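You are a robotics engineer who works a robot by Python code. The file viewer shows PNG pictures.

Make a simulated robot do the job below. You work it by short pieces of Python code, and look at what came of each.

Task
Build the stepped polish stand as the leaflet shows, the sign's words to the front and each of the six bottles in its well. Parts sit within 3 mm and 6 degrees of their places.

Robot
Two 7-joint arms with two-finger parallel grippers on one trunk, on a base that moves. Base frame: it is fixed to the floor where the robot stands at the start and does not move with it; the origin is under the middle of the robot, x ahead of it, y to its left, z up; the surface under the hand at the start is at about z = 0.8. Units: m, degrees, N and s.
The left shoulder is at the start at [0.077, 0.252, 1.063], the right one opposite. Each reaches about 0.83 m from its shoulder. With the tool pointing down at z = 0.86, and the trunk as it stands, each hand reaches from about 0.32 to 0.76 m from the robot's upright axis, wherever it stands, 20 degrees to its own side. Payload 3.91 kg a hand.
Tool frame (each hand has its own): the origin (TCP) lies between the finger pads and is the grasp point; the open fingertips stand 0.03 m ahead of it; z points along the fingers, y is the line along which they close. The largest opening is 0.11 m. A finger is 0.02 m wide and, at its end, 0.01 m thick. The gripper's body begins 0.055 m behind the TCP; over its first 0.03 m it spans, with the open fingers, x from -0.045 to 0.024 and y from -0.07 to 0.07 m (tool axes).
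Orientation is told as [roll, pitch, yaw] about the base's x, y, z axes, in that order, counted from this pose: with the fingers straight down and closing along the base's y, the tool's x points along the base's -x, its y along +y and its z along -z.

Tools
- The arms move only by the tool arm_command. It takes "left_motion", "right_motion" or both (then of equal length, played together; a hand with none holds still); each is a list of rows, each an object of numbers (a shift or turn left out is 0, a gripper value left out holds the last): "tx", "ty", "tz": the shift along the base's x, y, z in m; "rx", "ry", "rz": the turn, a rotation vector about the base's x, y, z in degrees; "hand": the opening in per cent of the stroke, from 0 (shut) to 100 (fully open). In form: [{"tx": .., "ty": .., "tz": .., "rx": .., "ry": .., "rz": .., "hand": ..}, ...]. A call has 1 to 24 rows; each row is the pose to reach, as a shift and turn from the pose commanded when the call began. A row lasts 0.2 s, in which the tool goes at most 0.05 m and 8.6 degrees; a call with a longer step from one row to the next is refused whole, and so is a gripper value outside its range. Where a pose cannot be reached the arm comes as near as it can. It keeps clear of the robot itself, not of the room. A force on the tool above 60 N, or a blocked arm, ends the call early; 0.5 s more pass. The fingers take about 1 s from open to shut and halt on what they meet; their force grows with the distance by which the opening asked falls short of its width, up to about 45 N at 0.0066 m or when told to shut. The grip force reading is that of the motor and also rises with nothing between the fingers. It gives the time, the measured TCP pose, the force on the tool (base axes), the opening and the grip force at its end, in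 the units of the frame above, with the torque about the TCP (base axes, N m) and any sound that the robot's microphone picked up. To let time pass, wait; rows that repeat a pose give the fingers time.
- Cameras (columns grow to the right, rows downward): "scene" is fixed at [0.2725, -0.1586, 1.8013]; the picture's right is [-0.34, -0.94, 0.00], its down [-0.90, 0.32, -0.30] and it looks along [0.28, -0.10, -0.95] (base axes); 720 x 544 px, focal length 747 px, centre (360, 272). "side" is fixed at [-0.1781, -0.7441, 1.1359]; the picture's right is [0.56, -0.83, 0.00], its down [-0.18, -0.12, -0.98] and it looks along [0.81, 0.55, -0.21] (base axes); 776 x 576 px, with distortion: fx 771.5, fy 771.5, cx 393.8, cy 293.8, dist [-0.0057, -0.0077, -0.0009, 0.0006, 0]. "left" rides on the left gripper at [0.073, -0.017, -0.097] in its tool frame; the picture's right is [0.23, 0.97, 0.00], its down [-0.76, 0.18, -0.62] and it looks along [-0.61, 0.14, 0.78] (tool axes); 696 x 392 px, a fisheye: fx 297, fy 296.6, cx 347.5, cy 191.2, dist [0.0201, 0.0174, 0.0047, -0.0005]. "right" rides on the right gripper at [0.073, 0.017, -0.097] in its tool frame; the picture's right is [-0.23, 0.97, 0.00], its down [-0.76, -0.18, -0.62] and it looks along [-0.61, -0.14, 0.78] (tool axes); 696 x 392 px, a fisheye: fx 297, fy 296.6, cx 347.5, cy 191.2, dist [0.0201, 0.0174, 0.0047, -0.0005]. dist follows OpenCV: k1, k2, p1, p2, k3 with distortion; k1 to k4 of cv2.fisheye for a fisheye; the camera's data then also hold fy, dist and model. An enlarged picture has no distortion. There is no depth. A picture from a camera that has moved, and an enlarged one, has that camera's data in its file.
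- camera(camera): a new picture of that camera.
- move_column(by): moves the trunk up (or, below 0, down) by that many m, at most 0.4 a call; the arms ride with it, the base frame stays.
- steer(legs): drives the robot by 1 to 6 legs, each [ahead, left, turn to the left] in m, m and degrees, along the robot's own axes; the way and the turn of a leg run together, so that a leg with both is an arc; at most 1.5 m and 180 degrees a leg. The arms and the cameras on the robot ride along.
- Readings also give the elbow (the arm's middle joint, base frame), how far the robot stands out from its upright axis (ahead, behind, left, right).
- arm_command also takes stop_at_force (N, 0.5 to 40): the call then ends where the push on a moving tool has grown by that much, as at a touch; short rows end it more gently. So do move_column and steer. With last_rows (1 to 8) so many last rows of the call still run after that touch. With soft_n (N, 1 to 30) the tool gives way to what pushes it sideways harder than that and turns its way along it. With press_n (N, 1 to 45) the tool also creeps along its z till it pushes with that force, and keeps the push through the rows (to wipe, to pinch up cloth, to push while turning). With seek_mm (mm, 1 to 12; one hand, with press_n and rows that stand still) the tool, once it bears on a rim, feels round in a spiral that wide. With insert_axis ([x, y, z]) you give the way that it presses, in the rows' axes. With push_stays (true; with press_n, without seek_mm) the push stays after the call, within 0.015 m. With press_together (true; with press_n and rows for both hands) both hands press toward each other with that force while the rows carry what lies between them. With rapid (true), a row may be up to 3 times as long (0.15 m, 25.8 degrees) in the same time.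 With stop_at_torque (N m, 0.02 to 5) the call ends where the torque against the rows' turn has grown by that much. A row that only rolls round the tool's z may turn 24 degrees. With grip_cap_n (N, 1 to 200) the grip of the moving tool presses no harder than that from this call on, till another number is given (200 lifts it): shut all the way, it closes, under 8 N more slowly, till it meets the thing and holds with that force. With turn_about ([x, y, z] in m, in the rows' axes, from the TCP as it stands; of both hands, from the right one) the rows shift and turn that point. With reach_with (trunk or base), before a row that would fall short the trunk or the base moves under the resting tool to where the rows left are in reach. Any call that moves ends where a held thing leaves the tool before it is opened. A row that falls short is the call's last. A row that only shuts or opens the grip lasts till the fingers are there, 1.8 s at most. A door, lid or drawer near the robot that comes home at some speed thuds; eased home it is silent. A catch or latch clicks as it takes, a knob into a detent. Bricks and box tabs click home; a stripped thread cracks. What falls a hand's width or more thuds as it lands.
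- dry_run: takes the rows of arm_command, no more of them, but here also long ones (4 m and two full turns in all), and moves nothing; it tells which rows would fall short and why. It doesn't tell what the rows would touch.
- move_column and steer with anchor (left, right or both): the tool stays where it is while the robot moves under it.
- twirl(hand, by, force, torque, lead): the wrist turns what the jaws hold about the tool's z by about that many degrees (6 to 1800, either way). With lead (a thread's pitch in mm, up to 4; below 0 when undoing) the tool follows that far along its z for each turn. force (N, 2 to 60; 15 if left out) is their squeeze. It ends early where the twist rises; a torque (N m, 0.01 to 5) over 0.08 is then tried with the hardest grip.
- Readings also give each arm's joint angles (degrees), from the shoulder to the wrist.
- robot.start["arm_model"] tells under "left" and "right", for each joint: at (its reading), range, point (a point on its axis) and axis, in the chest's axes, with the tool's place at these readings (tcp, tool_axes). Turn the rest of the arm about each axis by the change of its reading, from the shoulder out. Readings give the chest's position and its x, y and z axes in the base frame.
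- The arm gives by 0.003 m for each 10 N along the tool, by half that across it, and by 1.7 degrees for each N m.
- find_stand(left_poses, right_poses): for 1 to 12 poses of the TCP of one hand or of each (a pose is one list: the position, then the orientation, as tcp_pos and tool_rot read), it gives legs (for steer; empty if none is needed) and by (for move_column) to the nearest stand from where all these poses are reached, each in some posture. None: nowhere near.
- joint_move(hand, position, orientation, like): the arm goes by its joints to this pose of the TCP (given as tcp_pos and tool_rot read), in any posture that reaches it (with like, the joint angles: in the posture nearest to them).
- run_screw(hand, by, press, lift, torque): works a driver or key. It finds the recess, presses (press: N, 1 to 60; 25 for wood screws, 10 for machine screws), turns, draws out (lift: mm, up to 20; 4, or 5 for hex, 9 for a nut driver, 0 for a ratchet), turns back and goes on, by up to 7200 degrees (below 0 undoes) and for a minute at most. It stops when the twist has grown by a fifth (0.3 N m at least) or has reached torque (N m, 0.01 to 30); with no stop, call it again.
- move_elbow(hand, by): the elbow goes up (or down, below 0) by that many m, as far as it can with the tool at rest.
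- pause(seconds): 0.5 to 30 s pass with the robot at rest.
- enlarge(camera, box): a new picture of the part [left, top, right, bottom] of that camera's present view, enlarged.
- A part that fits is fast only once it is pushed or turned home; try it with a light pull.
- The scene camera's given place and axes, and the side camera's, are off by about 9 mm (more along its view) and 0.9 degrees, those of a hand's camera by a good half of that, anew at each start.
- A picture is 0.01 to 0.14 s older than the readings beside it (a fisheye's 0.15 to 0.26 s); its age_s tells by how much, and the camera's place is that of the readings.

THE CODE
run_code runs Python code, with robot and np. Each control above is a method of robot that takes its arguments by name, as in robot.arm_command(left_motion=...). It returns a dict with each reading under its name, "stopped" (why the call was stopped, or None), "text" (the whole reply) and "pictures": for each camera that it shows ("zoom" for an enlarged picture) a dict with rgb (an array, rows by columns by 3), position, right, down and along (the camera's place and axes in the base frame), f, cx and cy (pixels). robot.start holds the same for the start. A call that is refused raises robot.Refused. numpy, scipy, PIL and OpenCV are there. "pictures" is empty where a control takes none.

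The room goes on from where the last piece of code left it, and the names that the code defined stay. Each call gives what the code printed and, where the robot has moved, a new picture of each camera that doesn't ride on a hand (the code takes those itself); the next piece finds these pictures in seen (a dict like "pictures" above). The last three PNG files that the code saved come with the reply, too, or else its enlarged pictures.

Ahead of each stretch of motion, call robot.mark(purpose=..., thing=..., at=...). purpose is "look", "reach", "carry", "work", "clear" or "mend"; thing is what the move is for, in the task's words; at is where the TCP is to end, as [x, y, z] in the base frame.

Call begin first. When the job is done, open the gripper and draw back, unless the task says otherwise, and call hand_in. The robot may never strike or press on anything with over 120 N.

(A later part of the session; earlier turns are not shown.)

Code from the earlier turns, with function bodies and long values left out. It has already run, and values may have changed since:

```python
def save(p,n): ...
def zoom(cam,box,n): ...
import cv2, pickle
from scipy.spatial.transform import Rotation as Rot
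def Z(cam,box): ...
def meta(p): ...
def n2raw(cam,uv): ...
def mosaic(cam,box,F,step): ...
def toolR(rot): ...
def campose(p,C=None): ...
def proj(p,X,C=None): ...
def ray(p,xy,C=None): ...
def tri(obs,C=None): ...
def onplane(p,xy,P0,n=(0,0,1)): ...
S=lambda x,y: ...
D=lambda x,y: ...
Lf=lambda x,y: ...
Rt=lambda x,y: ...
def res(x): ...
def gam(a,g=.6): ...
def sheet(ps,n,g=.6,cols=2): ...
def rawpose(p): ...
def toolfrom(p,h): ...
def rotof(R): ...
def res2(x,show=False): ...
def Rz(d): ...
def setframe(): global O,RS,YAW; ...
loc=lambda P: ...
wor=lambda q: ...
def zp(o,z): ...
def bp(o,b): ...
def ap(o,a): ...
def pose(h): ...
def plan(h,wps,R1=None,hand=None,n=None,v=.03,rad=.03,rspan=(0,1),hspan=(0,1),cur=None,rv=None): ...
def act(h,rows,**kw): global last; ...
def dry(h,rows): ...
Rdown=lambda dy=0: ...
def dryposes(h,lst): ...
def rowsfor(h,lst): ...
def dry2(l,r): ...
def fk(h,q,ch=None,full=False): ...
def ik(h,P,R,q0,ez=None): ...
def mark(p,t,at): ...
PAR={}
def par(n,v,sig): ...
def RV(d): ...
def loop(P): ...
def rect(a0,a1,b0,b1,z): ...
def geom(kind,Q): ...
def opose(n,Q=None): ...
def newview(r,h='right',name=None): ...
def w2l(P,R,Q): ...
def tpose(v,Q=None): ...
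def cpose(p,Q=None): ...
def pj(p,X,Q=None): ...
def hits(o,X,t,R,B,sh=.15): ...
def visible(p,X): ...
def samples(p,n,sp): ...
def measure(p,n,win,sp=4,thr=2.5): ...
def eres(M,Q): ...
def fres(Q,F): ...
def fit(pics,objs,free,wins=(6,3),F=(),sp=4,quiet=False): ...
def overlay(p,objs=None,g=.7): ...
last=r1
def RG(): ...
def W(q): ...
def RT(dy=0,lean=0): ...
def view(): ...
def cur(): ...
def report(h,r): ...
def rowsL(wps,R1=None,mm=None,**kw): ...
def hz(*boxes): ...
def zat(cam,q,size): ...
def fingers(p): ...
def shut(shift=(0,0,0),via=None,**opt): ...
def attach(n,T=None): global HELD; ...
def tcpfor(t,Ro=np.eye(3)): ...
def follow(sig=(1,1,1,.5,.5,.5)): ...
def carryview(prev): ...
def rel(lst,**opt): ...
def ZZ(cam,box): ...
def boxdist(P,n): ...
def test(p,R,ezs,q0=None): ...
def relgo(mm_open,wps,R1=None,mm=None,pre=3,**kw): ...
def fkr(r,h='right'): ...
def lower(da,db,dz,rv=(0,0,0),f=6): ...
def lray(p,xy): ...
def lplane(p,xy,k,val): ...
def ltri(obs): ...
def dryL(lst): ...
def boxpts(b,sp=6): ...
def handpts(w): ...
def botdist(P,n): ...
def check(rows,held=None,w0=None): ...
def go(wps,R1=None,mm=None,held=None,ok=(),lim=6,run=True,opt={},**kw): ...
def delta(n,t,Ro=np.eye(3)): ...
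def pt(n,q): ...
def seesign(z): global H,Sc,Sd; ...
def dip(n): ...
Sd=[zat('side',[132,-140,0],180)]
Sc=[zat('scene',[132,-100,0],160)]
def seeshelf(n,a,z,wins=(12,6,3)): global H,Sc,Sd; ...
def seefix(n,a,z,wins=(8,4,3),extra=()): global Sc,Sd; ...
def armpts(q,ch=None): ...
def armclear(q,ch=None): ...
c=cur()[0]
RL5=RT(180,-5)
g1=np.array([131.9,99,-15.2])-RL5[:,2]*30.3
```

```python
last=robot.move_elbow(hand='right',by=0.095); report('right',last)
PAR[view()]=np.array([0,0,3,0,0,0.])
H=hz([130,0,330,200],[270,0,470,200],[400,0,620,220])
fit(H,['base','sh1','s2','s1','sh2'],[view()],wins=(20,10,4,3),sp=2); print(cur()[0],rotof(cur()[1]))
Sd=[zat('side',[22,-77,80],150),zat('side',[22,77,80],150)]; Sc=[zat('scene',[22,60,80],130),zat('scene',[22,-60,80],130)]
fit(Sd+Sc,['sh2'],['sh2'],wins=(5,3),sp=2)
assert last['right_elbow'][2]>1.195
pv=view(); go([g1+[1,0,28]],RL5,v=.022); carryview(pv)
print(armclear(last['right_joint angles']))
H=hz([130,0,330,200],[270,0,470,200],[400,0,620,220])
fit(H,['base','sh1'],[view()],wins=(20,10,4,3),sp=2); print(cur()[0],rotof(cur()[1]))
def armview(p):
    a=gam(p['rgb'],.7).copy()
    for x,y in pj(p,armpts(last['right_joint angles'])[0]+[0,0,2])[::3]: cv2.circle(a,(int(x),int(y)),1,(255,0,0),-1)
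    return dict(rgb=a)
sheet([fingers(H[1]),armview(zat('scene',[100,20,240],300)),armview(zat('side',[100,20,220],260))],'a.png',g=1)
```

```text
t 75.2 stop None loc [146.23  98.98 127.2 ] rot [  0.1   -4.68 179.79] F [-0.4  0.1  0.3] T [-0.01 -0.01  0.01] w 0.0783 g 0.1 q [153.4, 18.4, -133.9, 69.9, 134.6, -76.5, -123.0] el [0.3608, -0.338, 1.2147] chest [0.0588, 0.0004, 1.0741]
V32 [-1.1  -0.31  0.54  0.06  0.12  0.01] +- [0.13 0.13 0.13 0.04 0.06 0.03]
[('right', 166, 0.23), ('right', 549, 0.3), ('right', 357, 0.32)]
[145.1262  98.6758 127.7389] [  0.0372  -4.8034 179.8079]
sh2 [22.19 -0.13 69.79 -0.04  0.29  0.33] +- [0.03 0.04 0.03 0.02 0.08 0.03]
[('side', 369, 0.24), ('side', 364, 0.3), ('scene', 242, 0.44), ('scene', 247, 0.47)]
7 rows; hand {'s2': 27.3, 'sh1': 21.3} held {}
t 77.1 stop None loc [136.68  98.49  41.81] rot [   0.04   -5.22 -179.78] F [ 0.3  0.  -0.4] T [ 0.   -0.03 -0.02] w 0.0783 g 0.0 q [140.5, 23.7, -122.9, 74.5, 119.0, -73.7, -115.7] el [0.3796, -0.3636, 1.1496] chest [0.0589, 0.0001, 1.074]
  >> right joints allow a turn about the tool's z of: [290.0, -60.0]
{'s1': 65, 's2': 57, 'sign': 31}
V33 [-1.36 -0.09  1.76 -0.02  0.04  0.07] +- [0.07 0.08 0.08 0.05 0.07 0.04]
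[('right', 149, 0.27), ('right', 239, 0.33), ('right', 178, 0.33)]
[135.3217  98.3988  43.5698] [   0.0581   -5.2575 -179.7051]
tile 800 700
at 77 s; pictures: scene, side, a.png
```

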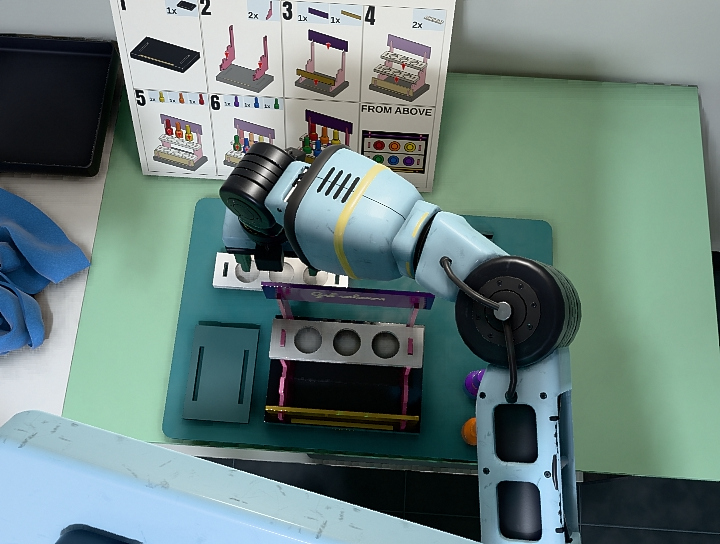

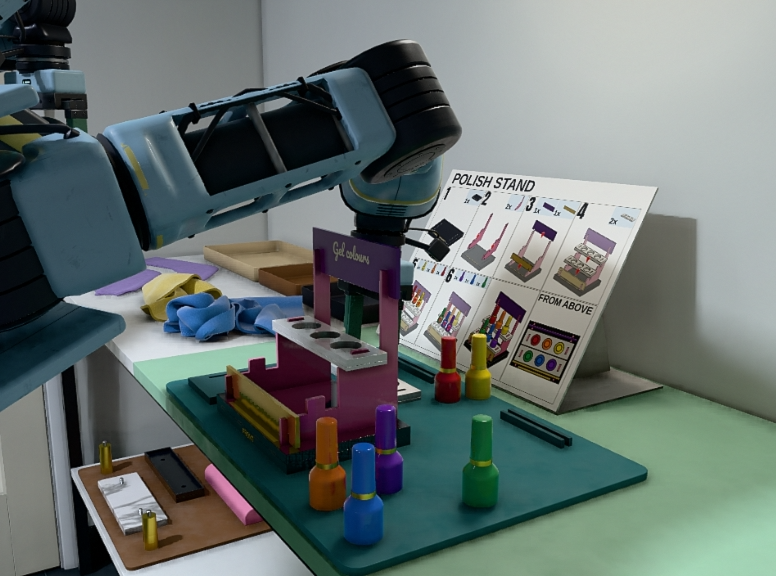

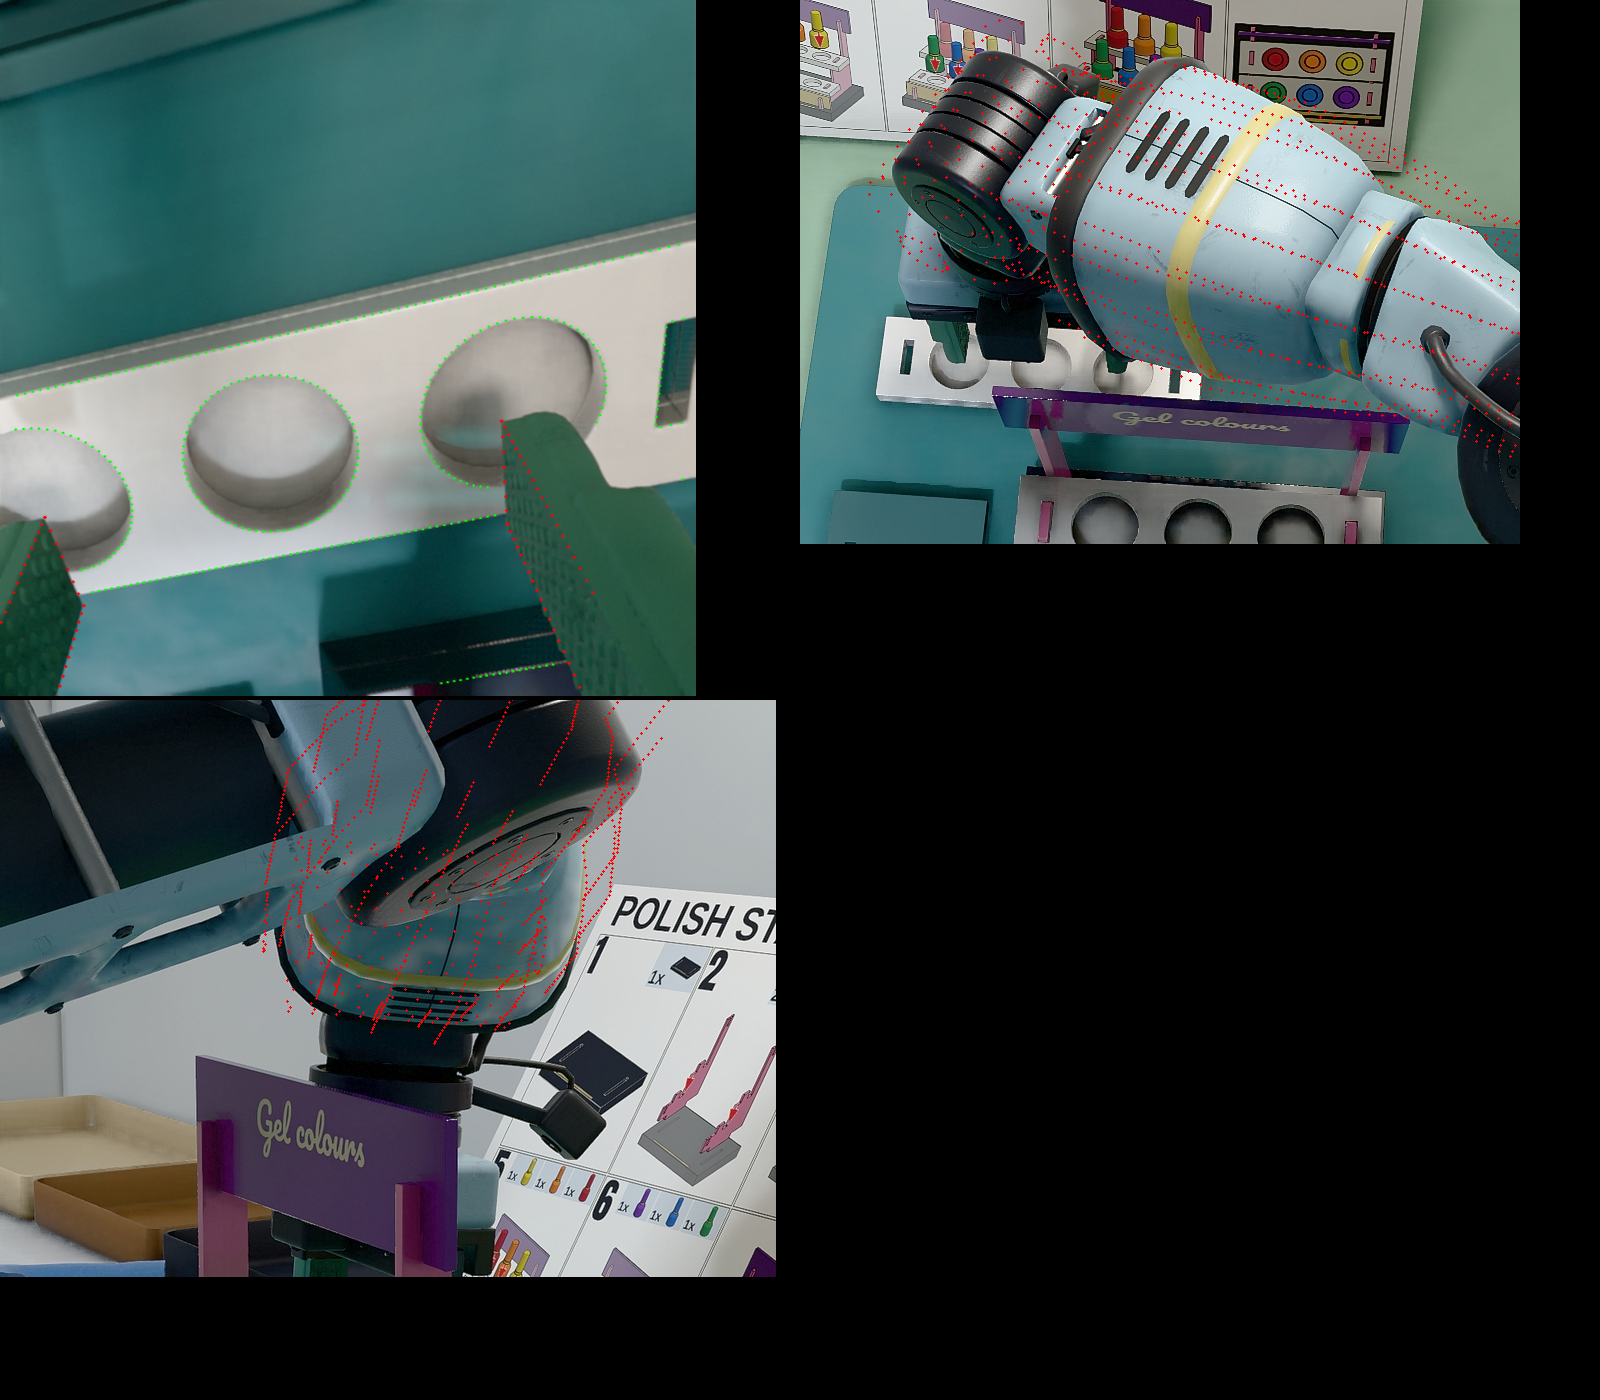

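```python
pv=view(); last=robot.move_elbow(hand='right',by=0.04); report('right',last); carryview(pv)
H=hz([130,0,330,200],[270,0,470,200],[400,0,620,220])
fit(H,['base','sh1'],[view()],wins=(20,10,4,3),sp=2); print(cur()[0],rotof(cur()[1]))
RL6=RT(180,-5.6); g1=np.array([131.7,99,-14.9])-RL6[:,2]*30.3
c,Rc=cur(); d=g1-c; rv=Rot.from_matrix(RL6@Rc.T).as_rotvec(degrees=True); print(d,rv)
rel([[d[0]*u,d[1]*u,d[2]*w,*(rv*u)] for u,w in((.5,.2),(1,.58),(1,.88),(1,1))])
print(armclear(last['right_joint angles']))
H=hz([130,0,330,200],[270,0,470,200],[400,0,620,220])
fit(H,['base','sh1'],[view()],wins=(20,10,4,3),sp=2); print(cur()[0],rotof(cur()[1]),cur()[0]+cur()[1][:,2]*30.3)
sheet([fingers(H[1]),zat('side',[100,20,200],200)],'a.png',g=.8)
```

```text
t 78.0 stop None loc [136.7   98.36  41.3 ] rot [   0.09   -5.19 -179.77] F [-0.2 -0.5 -0.2] T [-0.02  0.    0.02] w 0.0783 g 0.1 q [147.8, 17.8, -138.2, 74.5, 133.2, -65.8, -121.8] el [0.3783, -0.3336, 1.1834] chest [0.0589, 0.0003, 1.0741]
V34 [-1.25 -0.08  1.88  0.01  0.04  0.06] +- [0.07 0.08 0.09 0.05 0.07 0.04]
[('right', 147, 0.27), ('right', 238, 0.33), ('right', 176, 0.33)]
[135.4596  98.2784  43.1777] [   0.0785   -5.2307 -179.7031]
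[ -0.8029   0.7216 -27.9223] [ 0.0772  0.3695 -0.3043]
t 79.2 stop None loc [135.02 100.27  14.21] rot [ -0.16  -5.75 179.91] F [ 0.1 -0.7 -0.2] T [0.02 0.02 0.  ] w 0.0783 g 0.0 q [142.2, 20.0, -132.5, 74.0, 126.5, -66.5, -118.7] el [0.3856, -0.3446, 1.1555] chest [0.0607, -0.0003, 1.0733]
  >> right joints allow a turn about the tool's z of: [290.0, -60.0]
{'s1': 60, 's2': 42, 'sign': 18}
V35 [-0.28 -0.14  1.32  0.04 -0.02  0.06] +- [0.05 0.05 0.07 0.04 0.07 0.04]
[('right', 134, 0.36), ('right', 197, 0.48), ('right', 159, 0.28)]
[134.7422 100.1258  15.5332] [ -0.1971  -5.7353 179.9793] [131.7143 100.2306 -14.6145]
tile 800 700
at 79 s; pictures: scene, side, a.png
```

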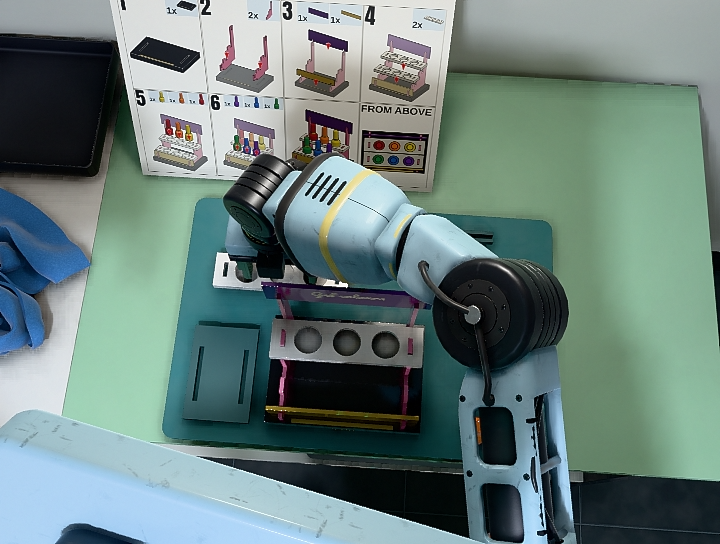

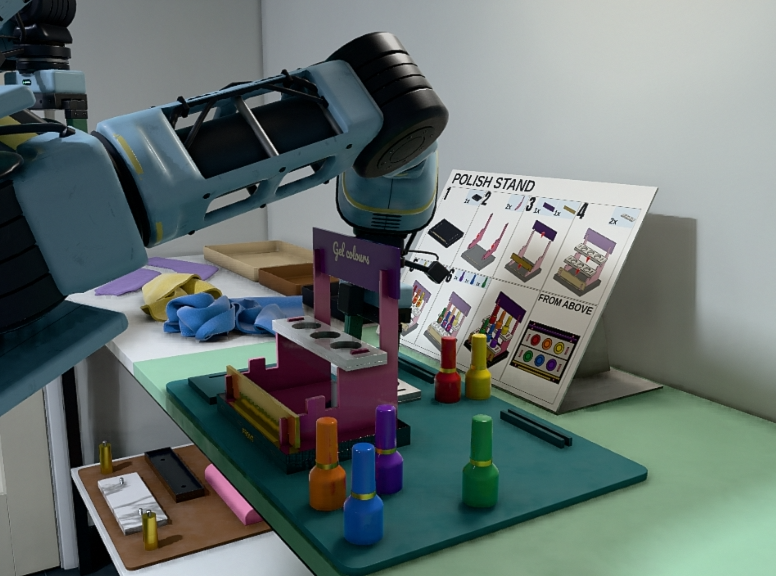

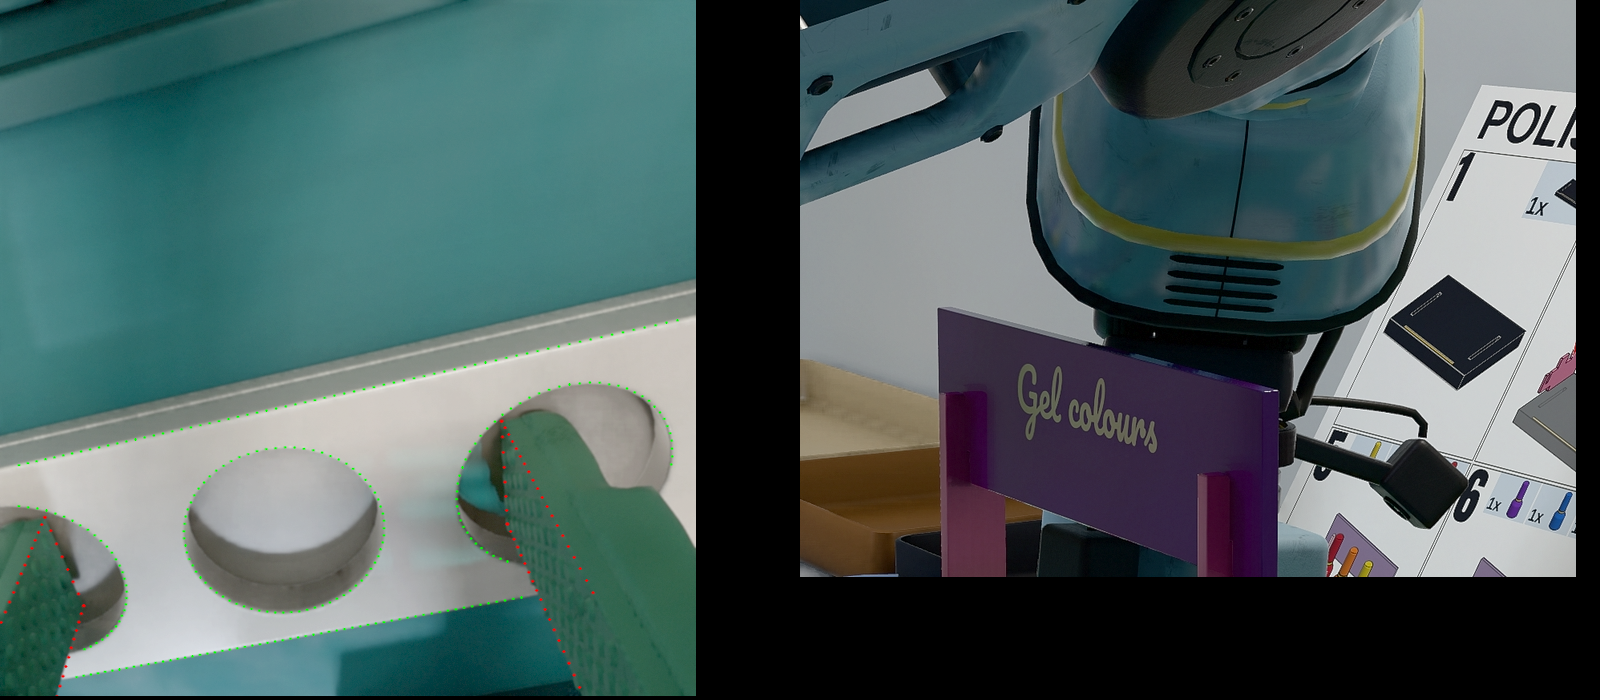

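```python
pv=view(); shut(via=69,grip_cap_n=28); carryview(pv); print(armclear(last['right_joint angles']))
H=hz([130,0,330,200],[270,0,470,200],[400,0,620,220]); Sd=[zat('side',[132,30,-9],129)]; Sc=[zat('scene',[132,140,-9],120)]
par('sh1',PAR['sh1']+[0,1,0,0,0,0],[1,1,1,.5,3,.5]); fit(H+Sc,['sh1'],['sh1'],wins=(14,8,4,3),sp=2); print(cur()[0],rotof(cur()[1]))
sheet([fingers(H[1]),overlay(Sd[0])],'a.png',g=.9)
```

```text
t 80.3 stop None loc [135.07 100.12  14.44] rot [ -0.15  -5.67 179.85] F [-0.2 -0.6  0.1] T [-0.01 -0.    0.02] w 0.0649 g 25.7 q [142.3, 20.0, -132.6, 74.1, 126.5, -66.4, -118.6] el [0.3853, -0.3432, 1.1551] chest [0.0606, -0.0003, 1.0733]
  >> right joints allow a turn about the tool's z of: [290.0, -60.0]
{'s1': 60, 's2': 42, 'sign': 18}
sh1 [132.33 100.13 -20.49  -0.06   0.17  -0.01] +- [0.07 0.04 0.06 0.07 0.14 0.05]
[('right', 133, 0.41), ('right', 176, 0.64), ('right', 125, 0.25), ('scene', 124, 0.59)]
[134.7955  99.9754  15.7539] [ -0.1917  -5.6479 179.9153]
tile 800 700
at 80 s; pictures: scene, side, a.png
```

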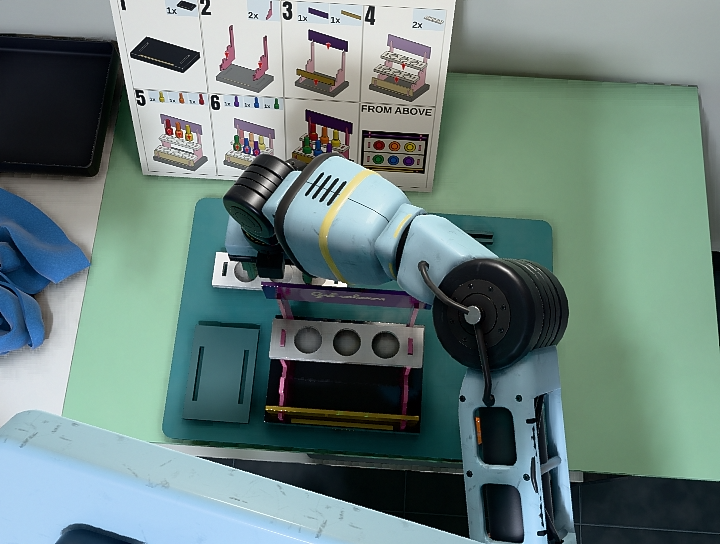

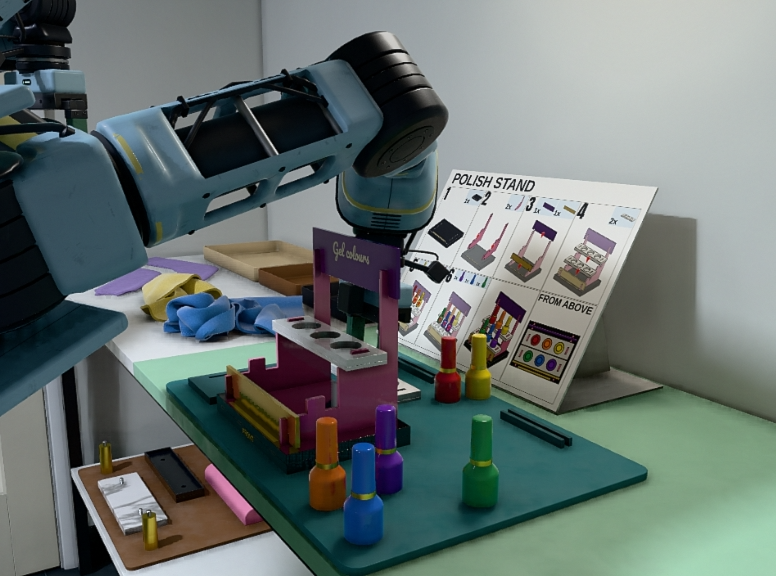

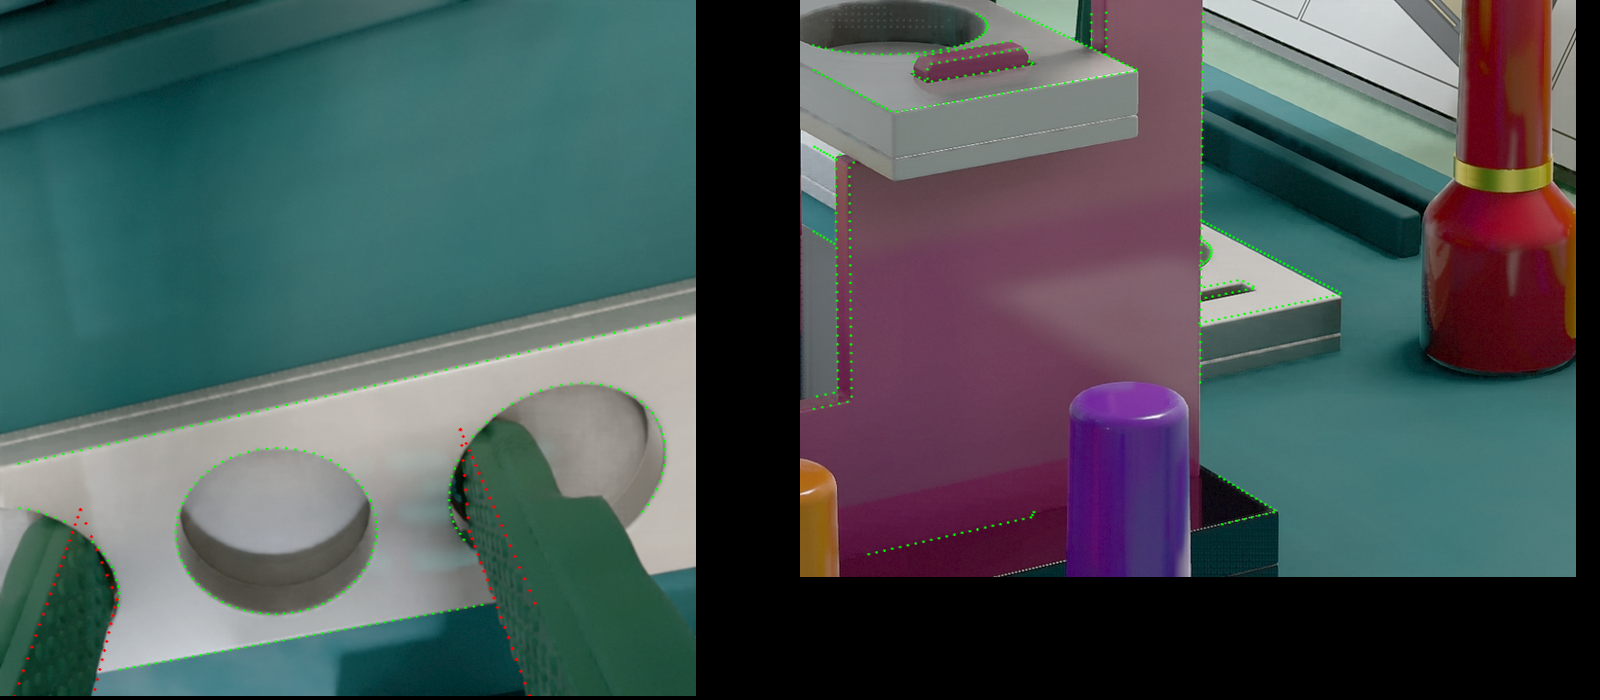

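```python
from scipy.interpolate import PchipInterpolator
attach('sh1')
def keyrows(keys,n):
    """keys: (u, shelf origin, shelf yaw)"""
    c,Rc=cur(); K=np.array([[k[0],*k[1],k[2]] for k in keys],float); f=PchipInterpolator(K[:,0],K[:,1:])
    t=(np.arange(n)+.5)/n; w=np.minimum(1,np.minimum(t,1-t)/(2.2/n)); rows=[]
    for u in np.cumsum(w)/w.sum():
        y=f(u); p,R=tcpfor(y[:3],RV([0,0,y[3]])); d=RG()@(p-c)/1000; r=RG()@Rot.from_matrix(R@Rc.T).as_rotvec(degrees=True)
        rows.append(dict(zip(('tx','ty','tz','rx','ry','rz'),[float(x) for x in np.r_[d,r]])))
    A=np.diff(np.array([[0]*6]+[list(r.values()) for r in rows]),axis=0); print('steps',np.linalg.norm(A[:,:3],axis=1).max(),np.linalg.norm(A[:,3:],axis=1).max())
    return rows
s0=PAR['sh1'][:3]
rowsA=keyrows([(0,s0,0),(.12,s0+[3,0,40],0),(.32,[150,100,130],0),(.55,[150,95,212],-22),(.75,[115,70,222],-52),(1,[55,40,222],-90)],22)
check(rowsA,'sh1'); dry('right',rowsA)
rowsB=keyrows([(0,[55,40,222],-90),(.25,[-5,18,220],-130),(.45,[-45,3,195],-163),(.62,[-50,0,140],-180),(.85,[-42,0,68],-180),(1,[-30.5,0,49.5],-180)],23)
check(rowsA+rowsB[:12],'sh1')
```

```text
steps 0.031381531563813576 8.082763779856158
22 rows; hand {'s2': 27.1} held {'red': 14.7}
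every row is in reach
steps 0.26399577557003095 91.70629986827424
34 rows; hand {'s2': 27.1} held {'sign': 26.5, 'red': 14.7}
at 80 s; pictures: scene, side
```

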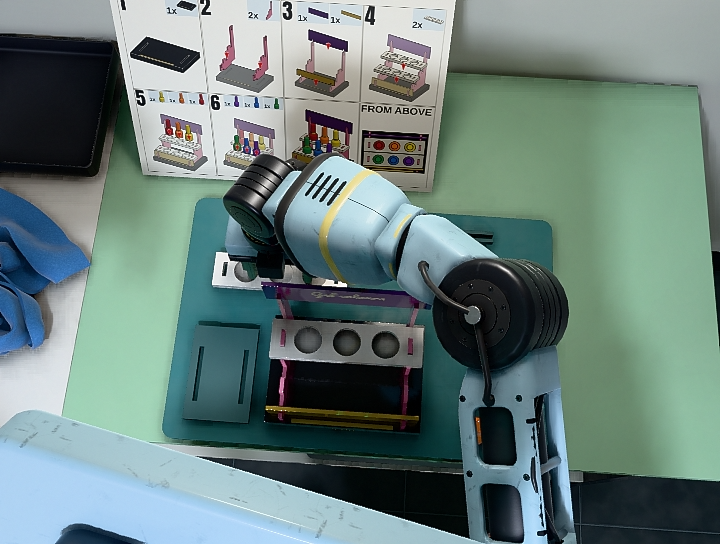

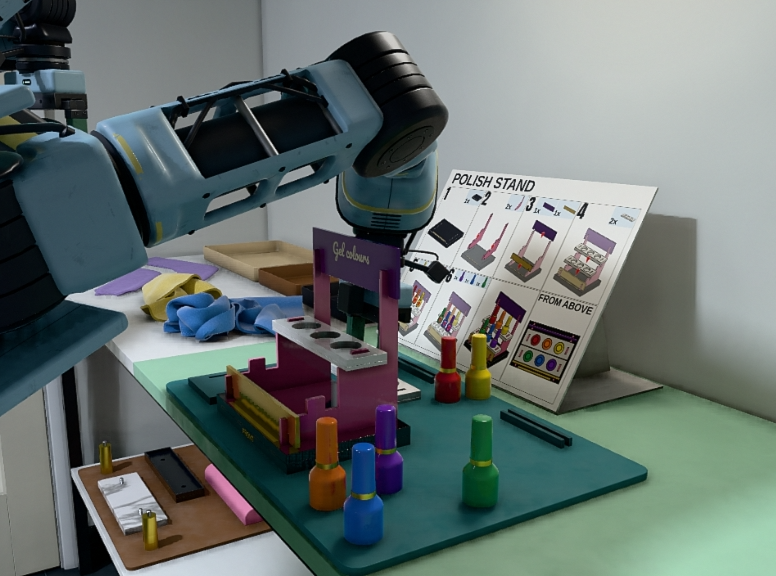

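```python
mark('carry','lower shelf',W(tcpfor([-28.3,0,27.8],RV([0,0,-180]))[0]))
pv=view(); act('right',rowsA); carryview(pv)
follow((1,1,1,.5,3,.5)); print(PAR['sh1']); H=hz([130,0,330,200],[270,0,470,200],[400,0,620,220]); h0=HELD
fit(H,['sh1'],['sh1'],wins=(14,8,4,3),sp=2); attach('sh1'); print(HELD[1]-h0[1],Rot.from_matrix(HELD[2]@h0[2].T).as_rotvec(degrees=True))
sheet([fingers(H[1])],'a.png',g=.9)
assert last['stopped'] is None and last['right_gripper_width']>.06 and np.abs(HELD[1]-h0[1]).max()<2
rowsB=keyrows([(0,PAR['sh1'][:3],-90),(.25,[-5,18,220],-122),(.45,[-45,3,195],-152),(.68,[-50,0,135],-180),(.87,[-42,0,68],-180),(1,[-30.3,0,49.5],-180)],23)
o,o2=check(rowsB,'sh1'); d=robot.dry_run(right_motion=rowsB)['text']; print(d)
assert d.startswith('every') and min(o.values())>8 and min(o2.values())>3
pv=view(); act('right',rowsB); carryview(pv)
HELD=(HELD[0],HELD[1],HELD[2]@RV([0,0,180]))
follow(); H=hz([130,0,330,200],[270,0,470,200],[400,0,620,220])
fit(H,['base','rail','s1','s2','sh2'],[view()],wins=(16,8,3),sp=2)
seefix('sh1',-28,55,wins=(12,6,3))
print(pt('s1',[-28.07,0,42]),pt('sh1',[0,-76.8,0]),pt('s2',[-28.07,0,42]),pt('sh1',[0,76.8,0]))
sheet([overlay(H[1]),overlay(Sd[0]),overlay(Sc[0]),overlay(Sc[1])],'a.png',g=.9)
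```

```text
t 85.2 stop None loc [ 55.96  38.45 255.93] rot [-0.25 -5.65 90.05] F [-0.2  0.4 -0.6] T [-0.   -0.04  0.01] w 0.0648 g 24.3 q [154.7, 41.5, -98.0, 96.6, 116.5, -95.2, -10.0] el [0.3068, -0.4541, 1.2035] chest [0.0591, -0.0002, 1.074]
  >> right joints allow a turn about the tool's z of: [190.0, -160.0]
[ 55.8781  40.8012 221.0057   0.1753   0.1513 -89.8158]
sh1 [ 55.93  40.68 221.12   0.05   0.14 -89.75] +- [0.06 0.08 0.08 0.14 0.13 0.07]
[('right', 133, 0.16), ('right', 178, 0.36), ('right', 126, 0.33)]
[ 0.1067 -0.0488 -0.1273] [-0.0797  0.0855 -0.0604]
tile 700 700
steps 0.019245888379834167 7.673998536391156
23 rows; hand {'sh2': 19.2, 'rail': 25.4} held {'s1': 4.3, 's2': 3.8, 'sh2': 9.6, 'sign': 22.8, 'rail': 15.6}
every row is in reach
t 90.1 stop None loc [-33.22  -0.67  83.58] rot [-0.42 -5.35 -0.  ] F [ 0.2 -0.7 -1. ] T [ 0.    0.   -0.01] w 0.0648 g 24.4 q [141.2, 49.5, -103.4, 130.6, 95.0, -84.7, 103.7] el [0.3046, -0.4861, 1.1361] chest [0.0591, -0.0001, 1.0744]
  >> right joints allow a turn about the tool's z of: [70.0, -270.0]
V38 [-0.48 -0.16  2.04 -0.   -0.11 -0.02] +- [0.07 0.12 0.11 0.06 0.05 0.03]
[('right', 305, 0.8), ('right', 369, 0.38), ('right', 264, 0.49)]
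[-31.473   -1.1823  49.4831  -0.0992   0.1071   0.0938]
sh1 [-30.68  -1.11  48.98  -0.29   0.28   0.05] +- [0.05 0.07 0.04 0.02 0.08 0.04]
[('side', 224, 0.35), ('side', 246, 0.39), ('scene', 35, 0.12), ('scene', 49, 0.45)]
[-28.0142 -76.8271  42.6036] [-30.6134 -77.9108  49.3671] [-28.4484  76.8581  42.502 ] [-30.7399  75.6872  48.595 ]
tile 800 700
at 90 s; pictures: scene, side, a.png
```

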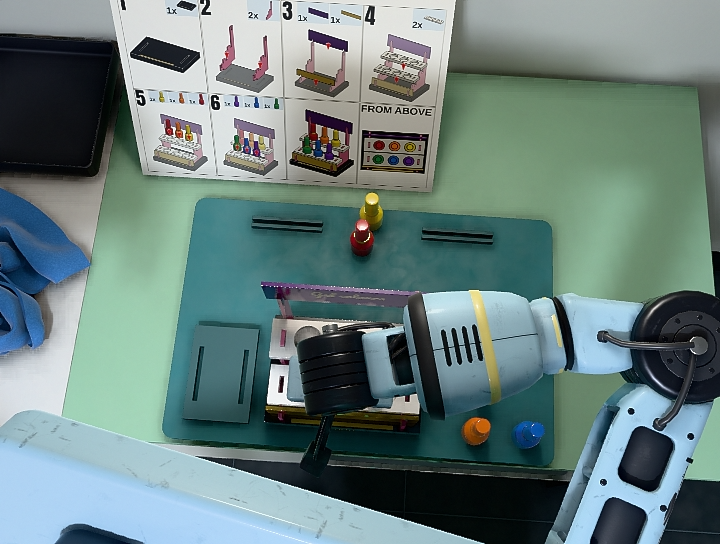

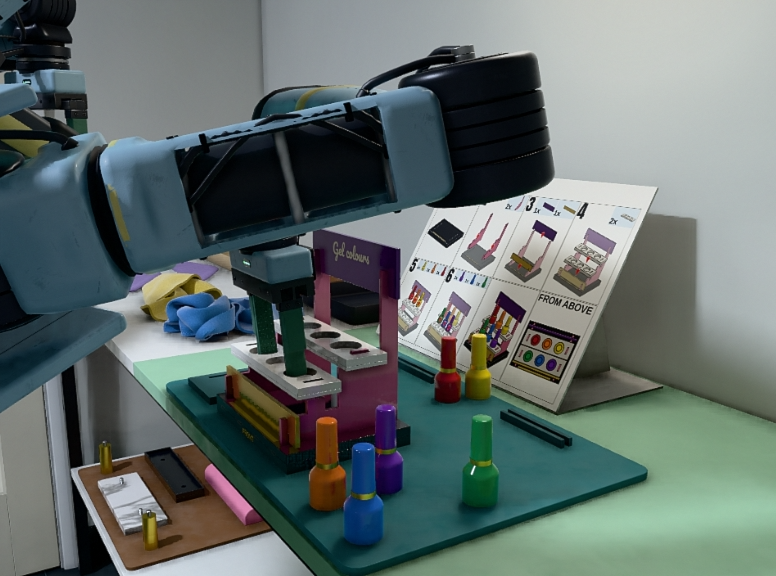

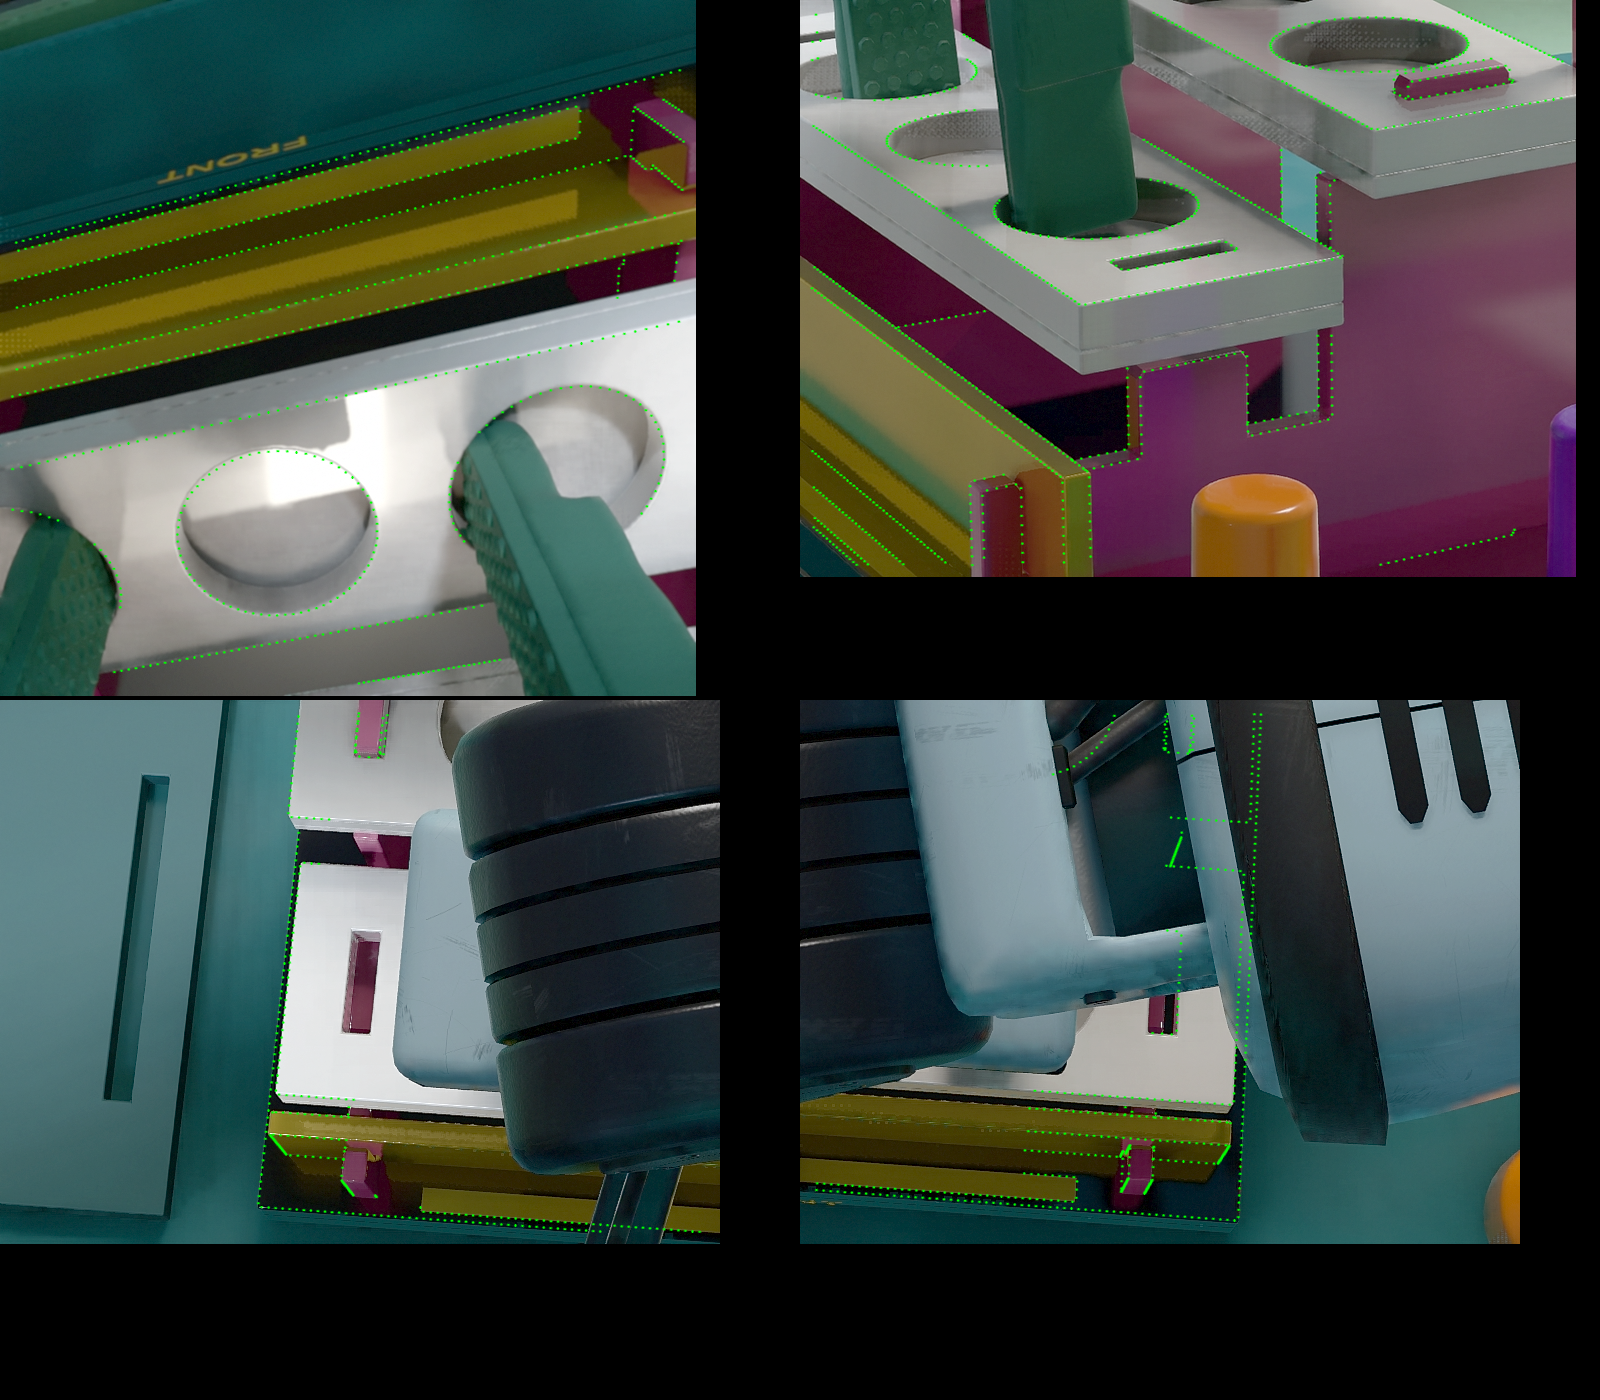

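```python
attach('sh1')
rel([[1.2,.45,-1],[2.3,.8,-3],[2.3,.8,-4.6]])
seefix('sh1',-28,50,extra=('s1','s2'))
print(pt('s1',[-28.07,0,42]),pt('sh1',[0,-76.8,0]),pt('s2',[-28.07,0,42]),pt('sh1',[0,76.8,0]))
sheet([overlay(Sd[0])],'a.png',g=.9)
```

```text
t 91.0 stop None loc [-30.31  -0.29  79.23] rot [-0.41 -5.4  -0.03] F [ 0.1  0.5 -0.8] T [-0.01  0.04  0.  ] w 0.0648 g 24.7 q [140.6, 49.5, -103.7, 130.2, 94.2, -84.4, 103.4] el [0.3063, -0.4861, 1.1338] chest [0.059, -0.0001, 1.0744]
  >> right joints allow a turn about the tool's z of: [70.0, -270.0]
[-27.734   -0.726   44.6286  -0.2773   0.2291   0.0169]
sh1 [-28.05  -0.93  44.68  -0.27   0.24   0.01] +- [0.06 0.07 0.04 0.02 0.09 0.04]
s1 [  0.   -76.83   0.63   0.07  -0.09  -0.13] +- [0.08 0.32 0.1  0.31 0.13 0.24]
s2 [-0.56 76.71  0.42 -0.25  0.17 -0.03] +- [0.14 0.29 0.18 0.27 0.17 0.14]
[('side', 363, 0.37), ('side', 313, 0.42), ('scene', 75, 0.28), ('scene', 102, 0.4)]
[-28.1318 -76.8152  42.5896] [-28.0364 -77.7272  45.0443] [-28.5051  76.9106  42.5022] [-28.0638  75.8712  44.325 ]
tile 800 600
at 91 s; pictures: scene, side, a.png
```

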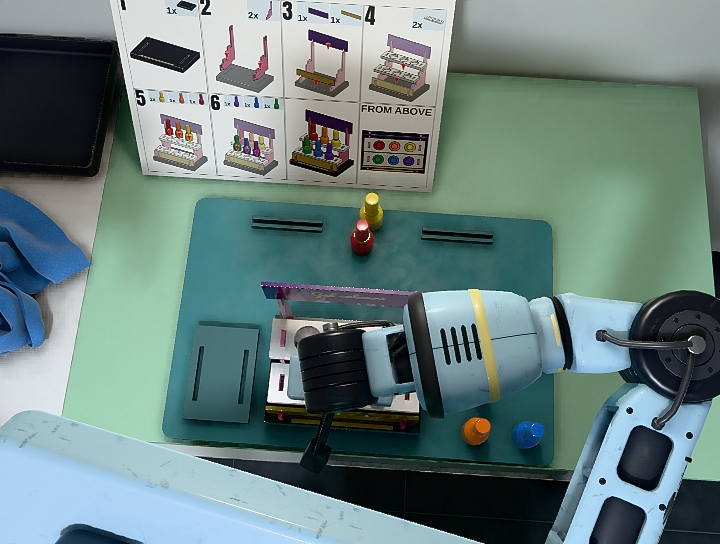

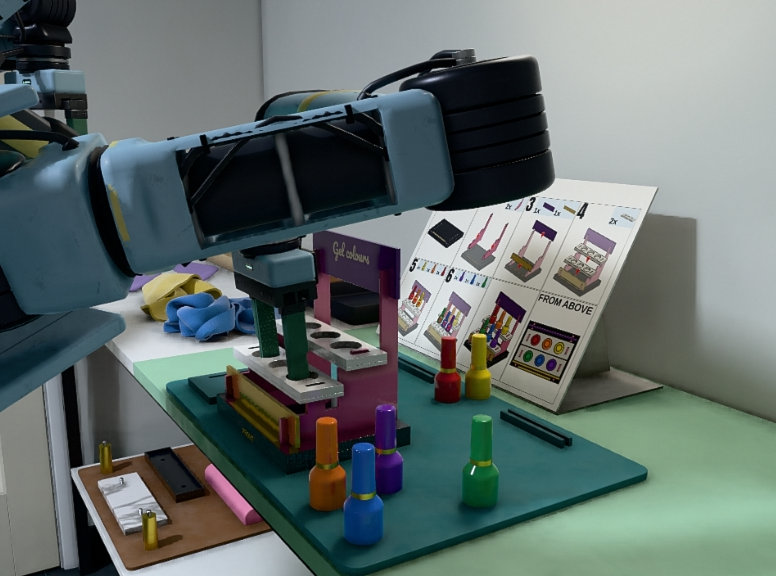

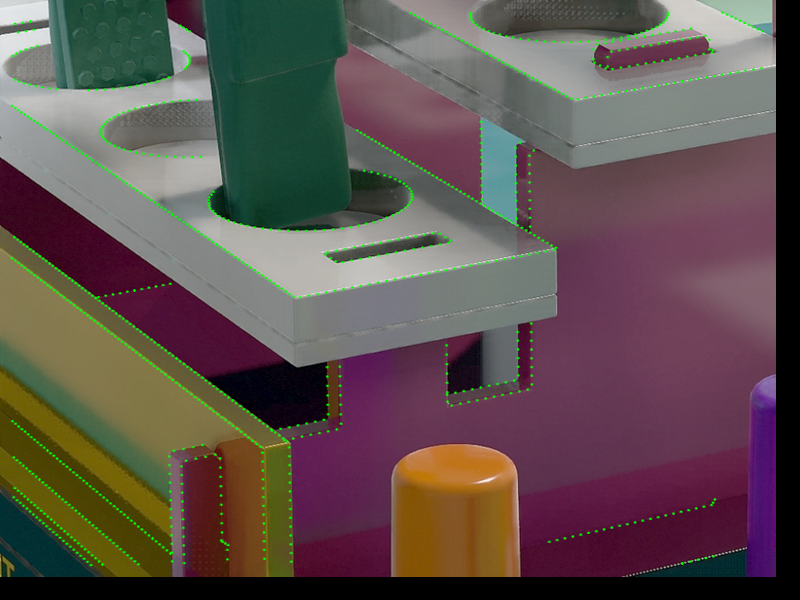

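```python
attach('sh1')
lower(-.25,.85,16.8,f=4)
seefix('sh1',-28,40)
print(pt('s1',[-28.07,0,42]),pt('sh1',[0,-76.8,0]),pt('s2',[-28.07,0,42]),pt('sh1',[0,76.8,0]))
sheet([overlay(Sd[0]),overlay(Sc[0])],'a.png',g=.9)
```

```text
t 92.8 stop None loc [-31.19   1.95  63.35] rot [-0.46 -5.34 -0.06] F [-0.7  0.1 -0.9] T [ 0.02 -0.04 -0.01] w 0.0648 g 24.5 q [139.9, 48.7, -106.1, 130.3, 92.1, -82.3, 104.3] el [0.3077, -0.4812, 1.129] chest [0.0591, -0.0002, 1.0738]
  >> right joints allow a turn about the tool's z of: [60.0, -270.0]
[-28.9737   1.2808  28.8013  -0.3159   0.3033  -0.0235]
sh1 [-28.68   1.62  28.36  -0.26  -0.12  -0.08] +- [0.06 0.08 0.04 0.03 0.09 0.04]
[('side', 209, 0.38), ('side', 220, 0.45), ('scene', 35, 0.15), ('scene', 38, 0.58)]
[-28.1318 -76.8152  42.5896] [-28.7841 -75.1764  28.7146] [-28.5051  76.9106  42.5022] [-28.5816  78.4218  28.0135]
tile 800 600
at 93 s; pictures: scene, side, a.png
```

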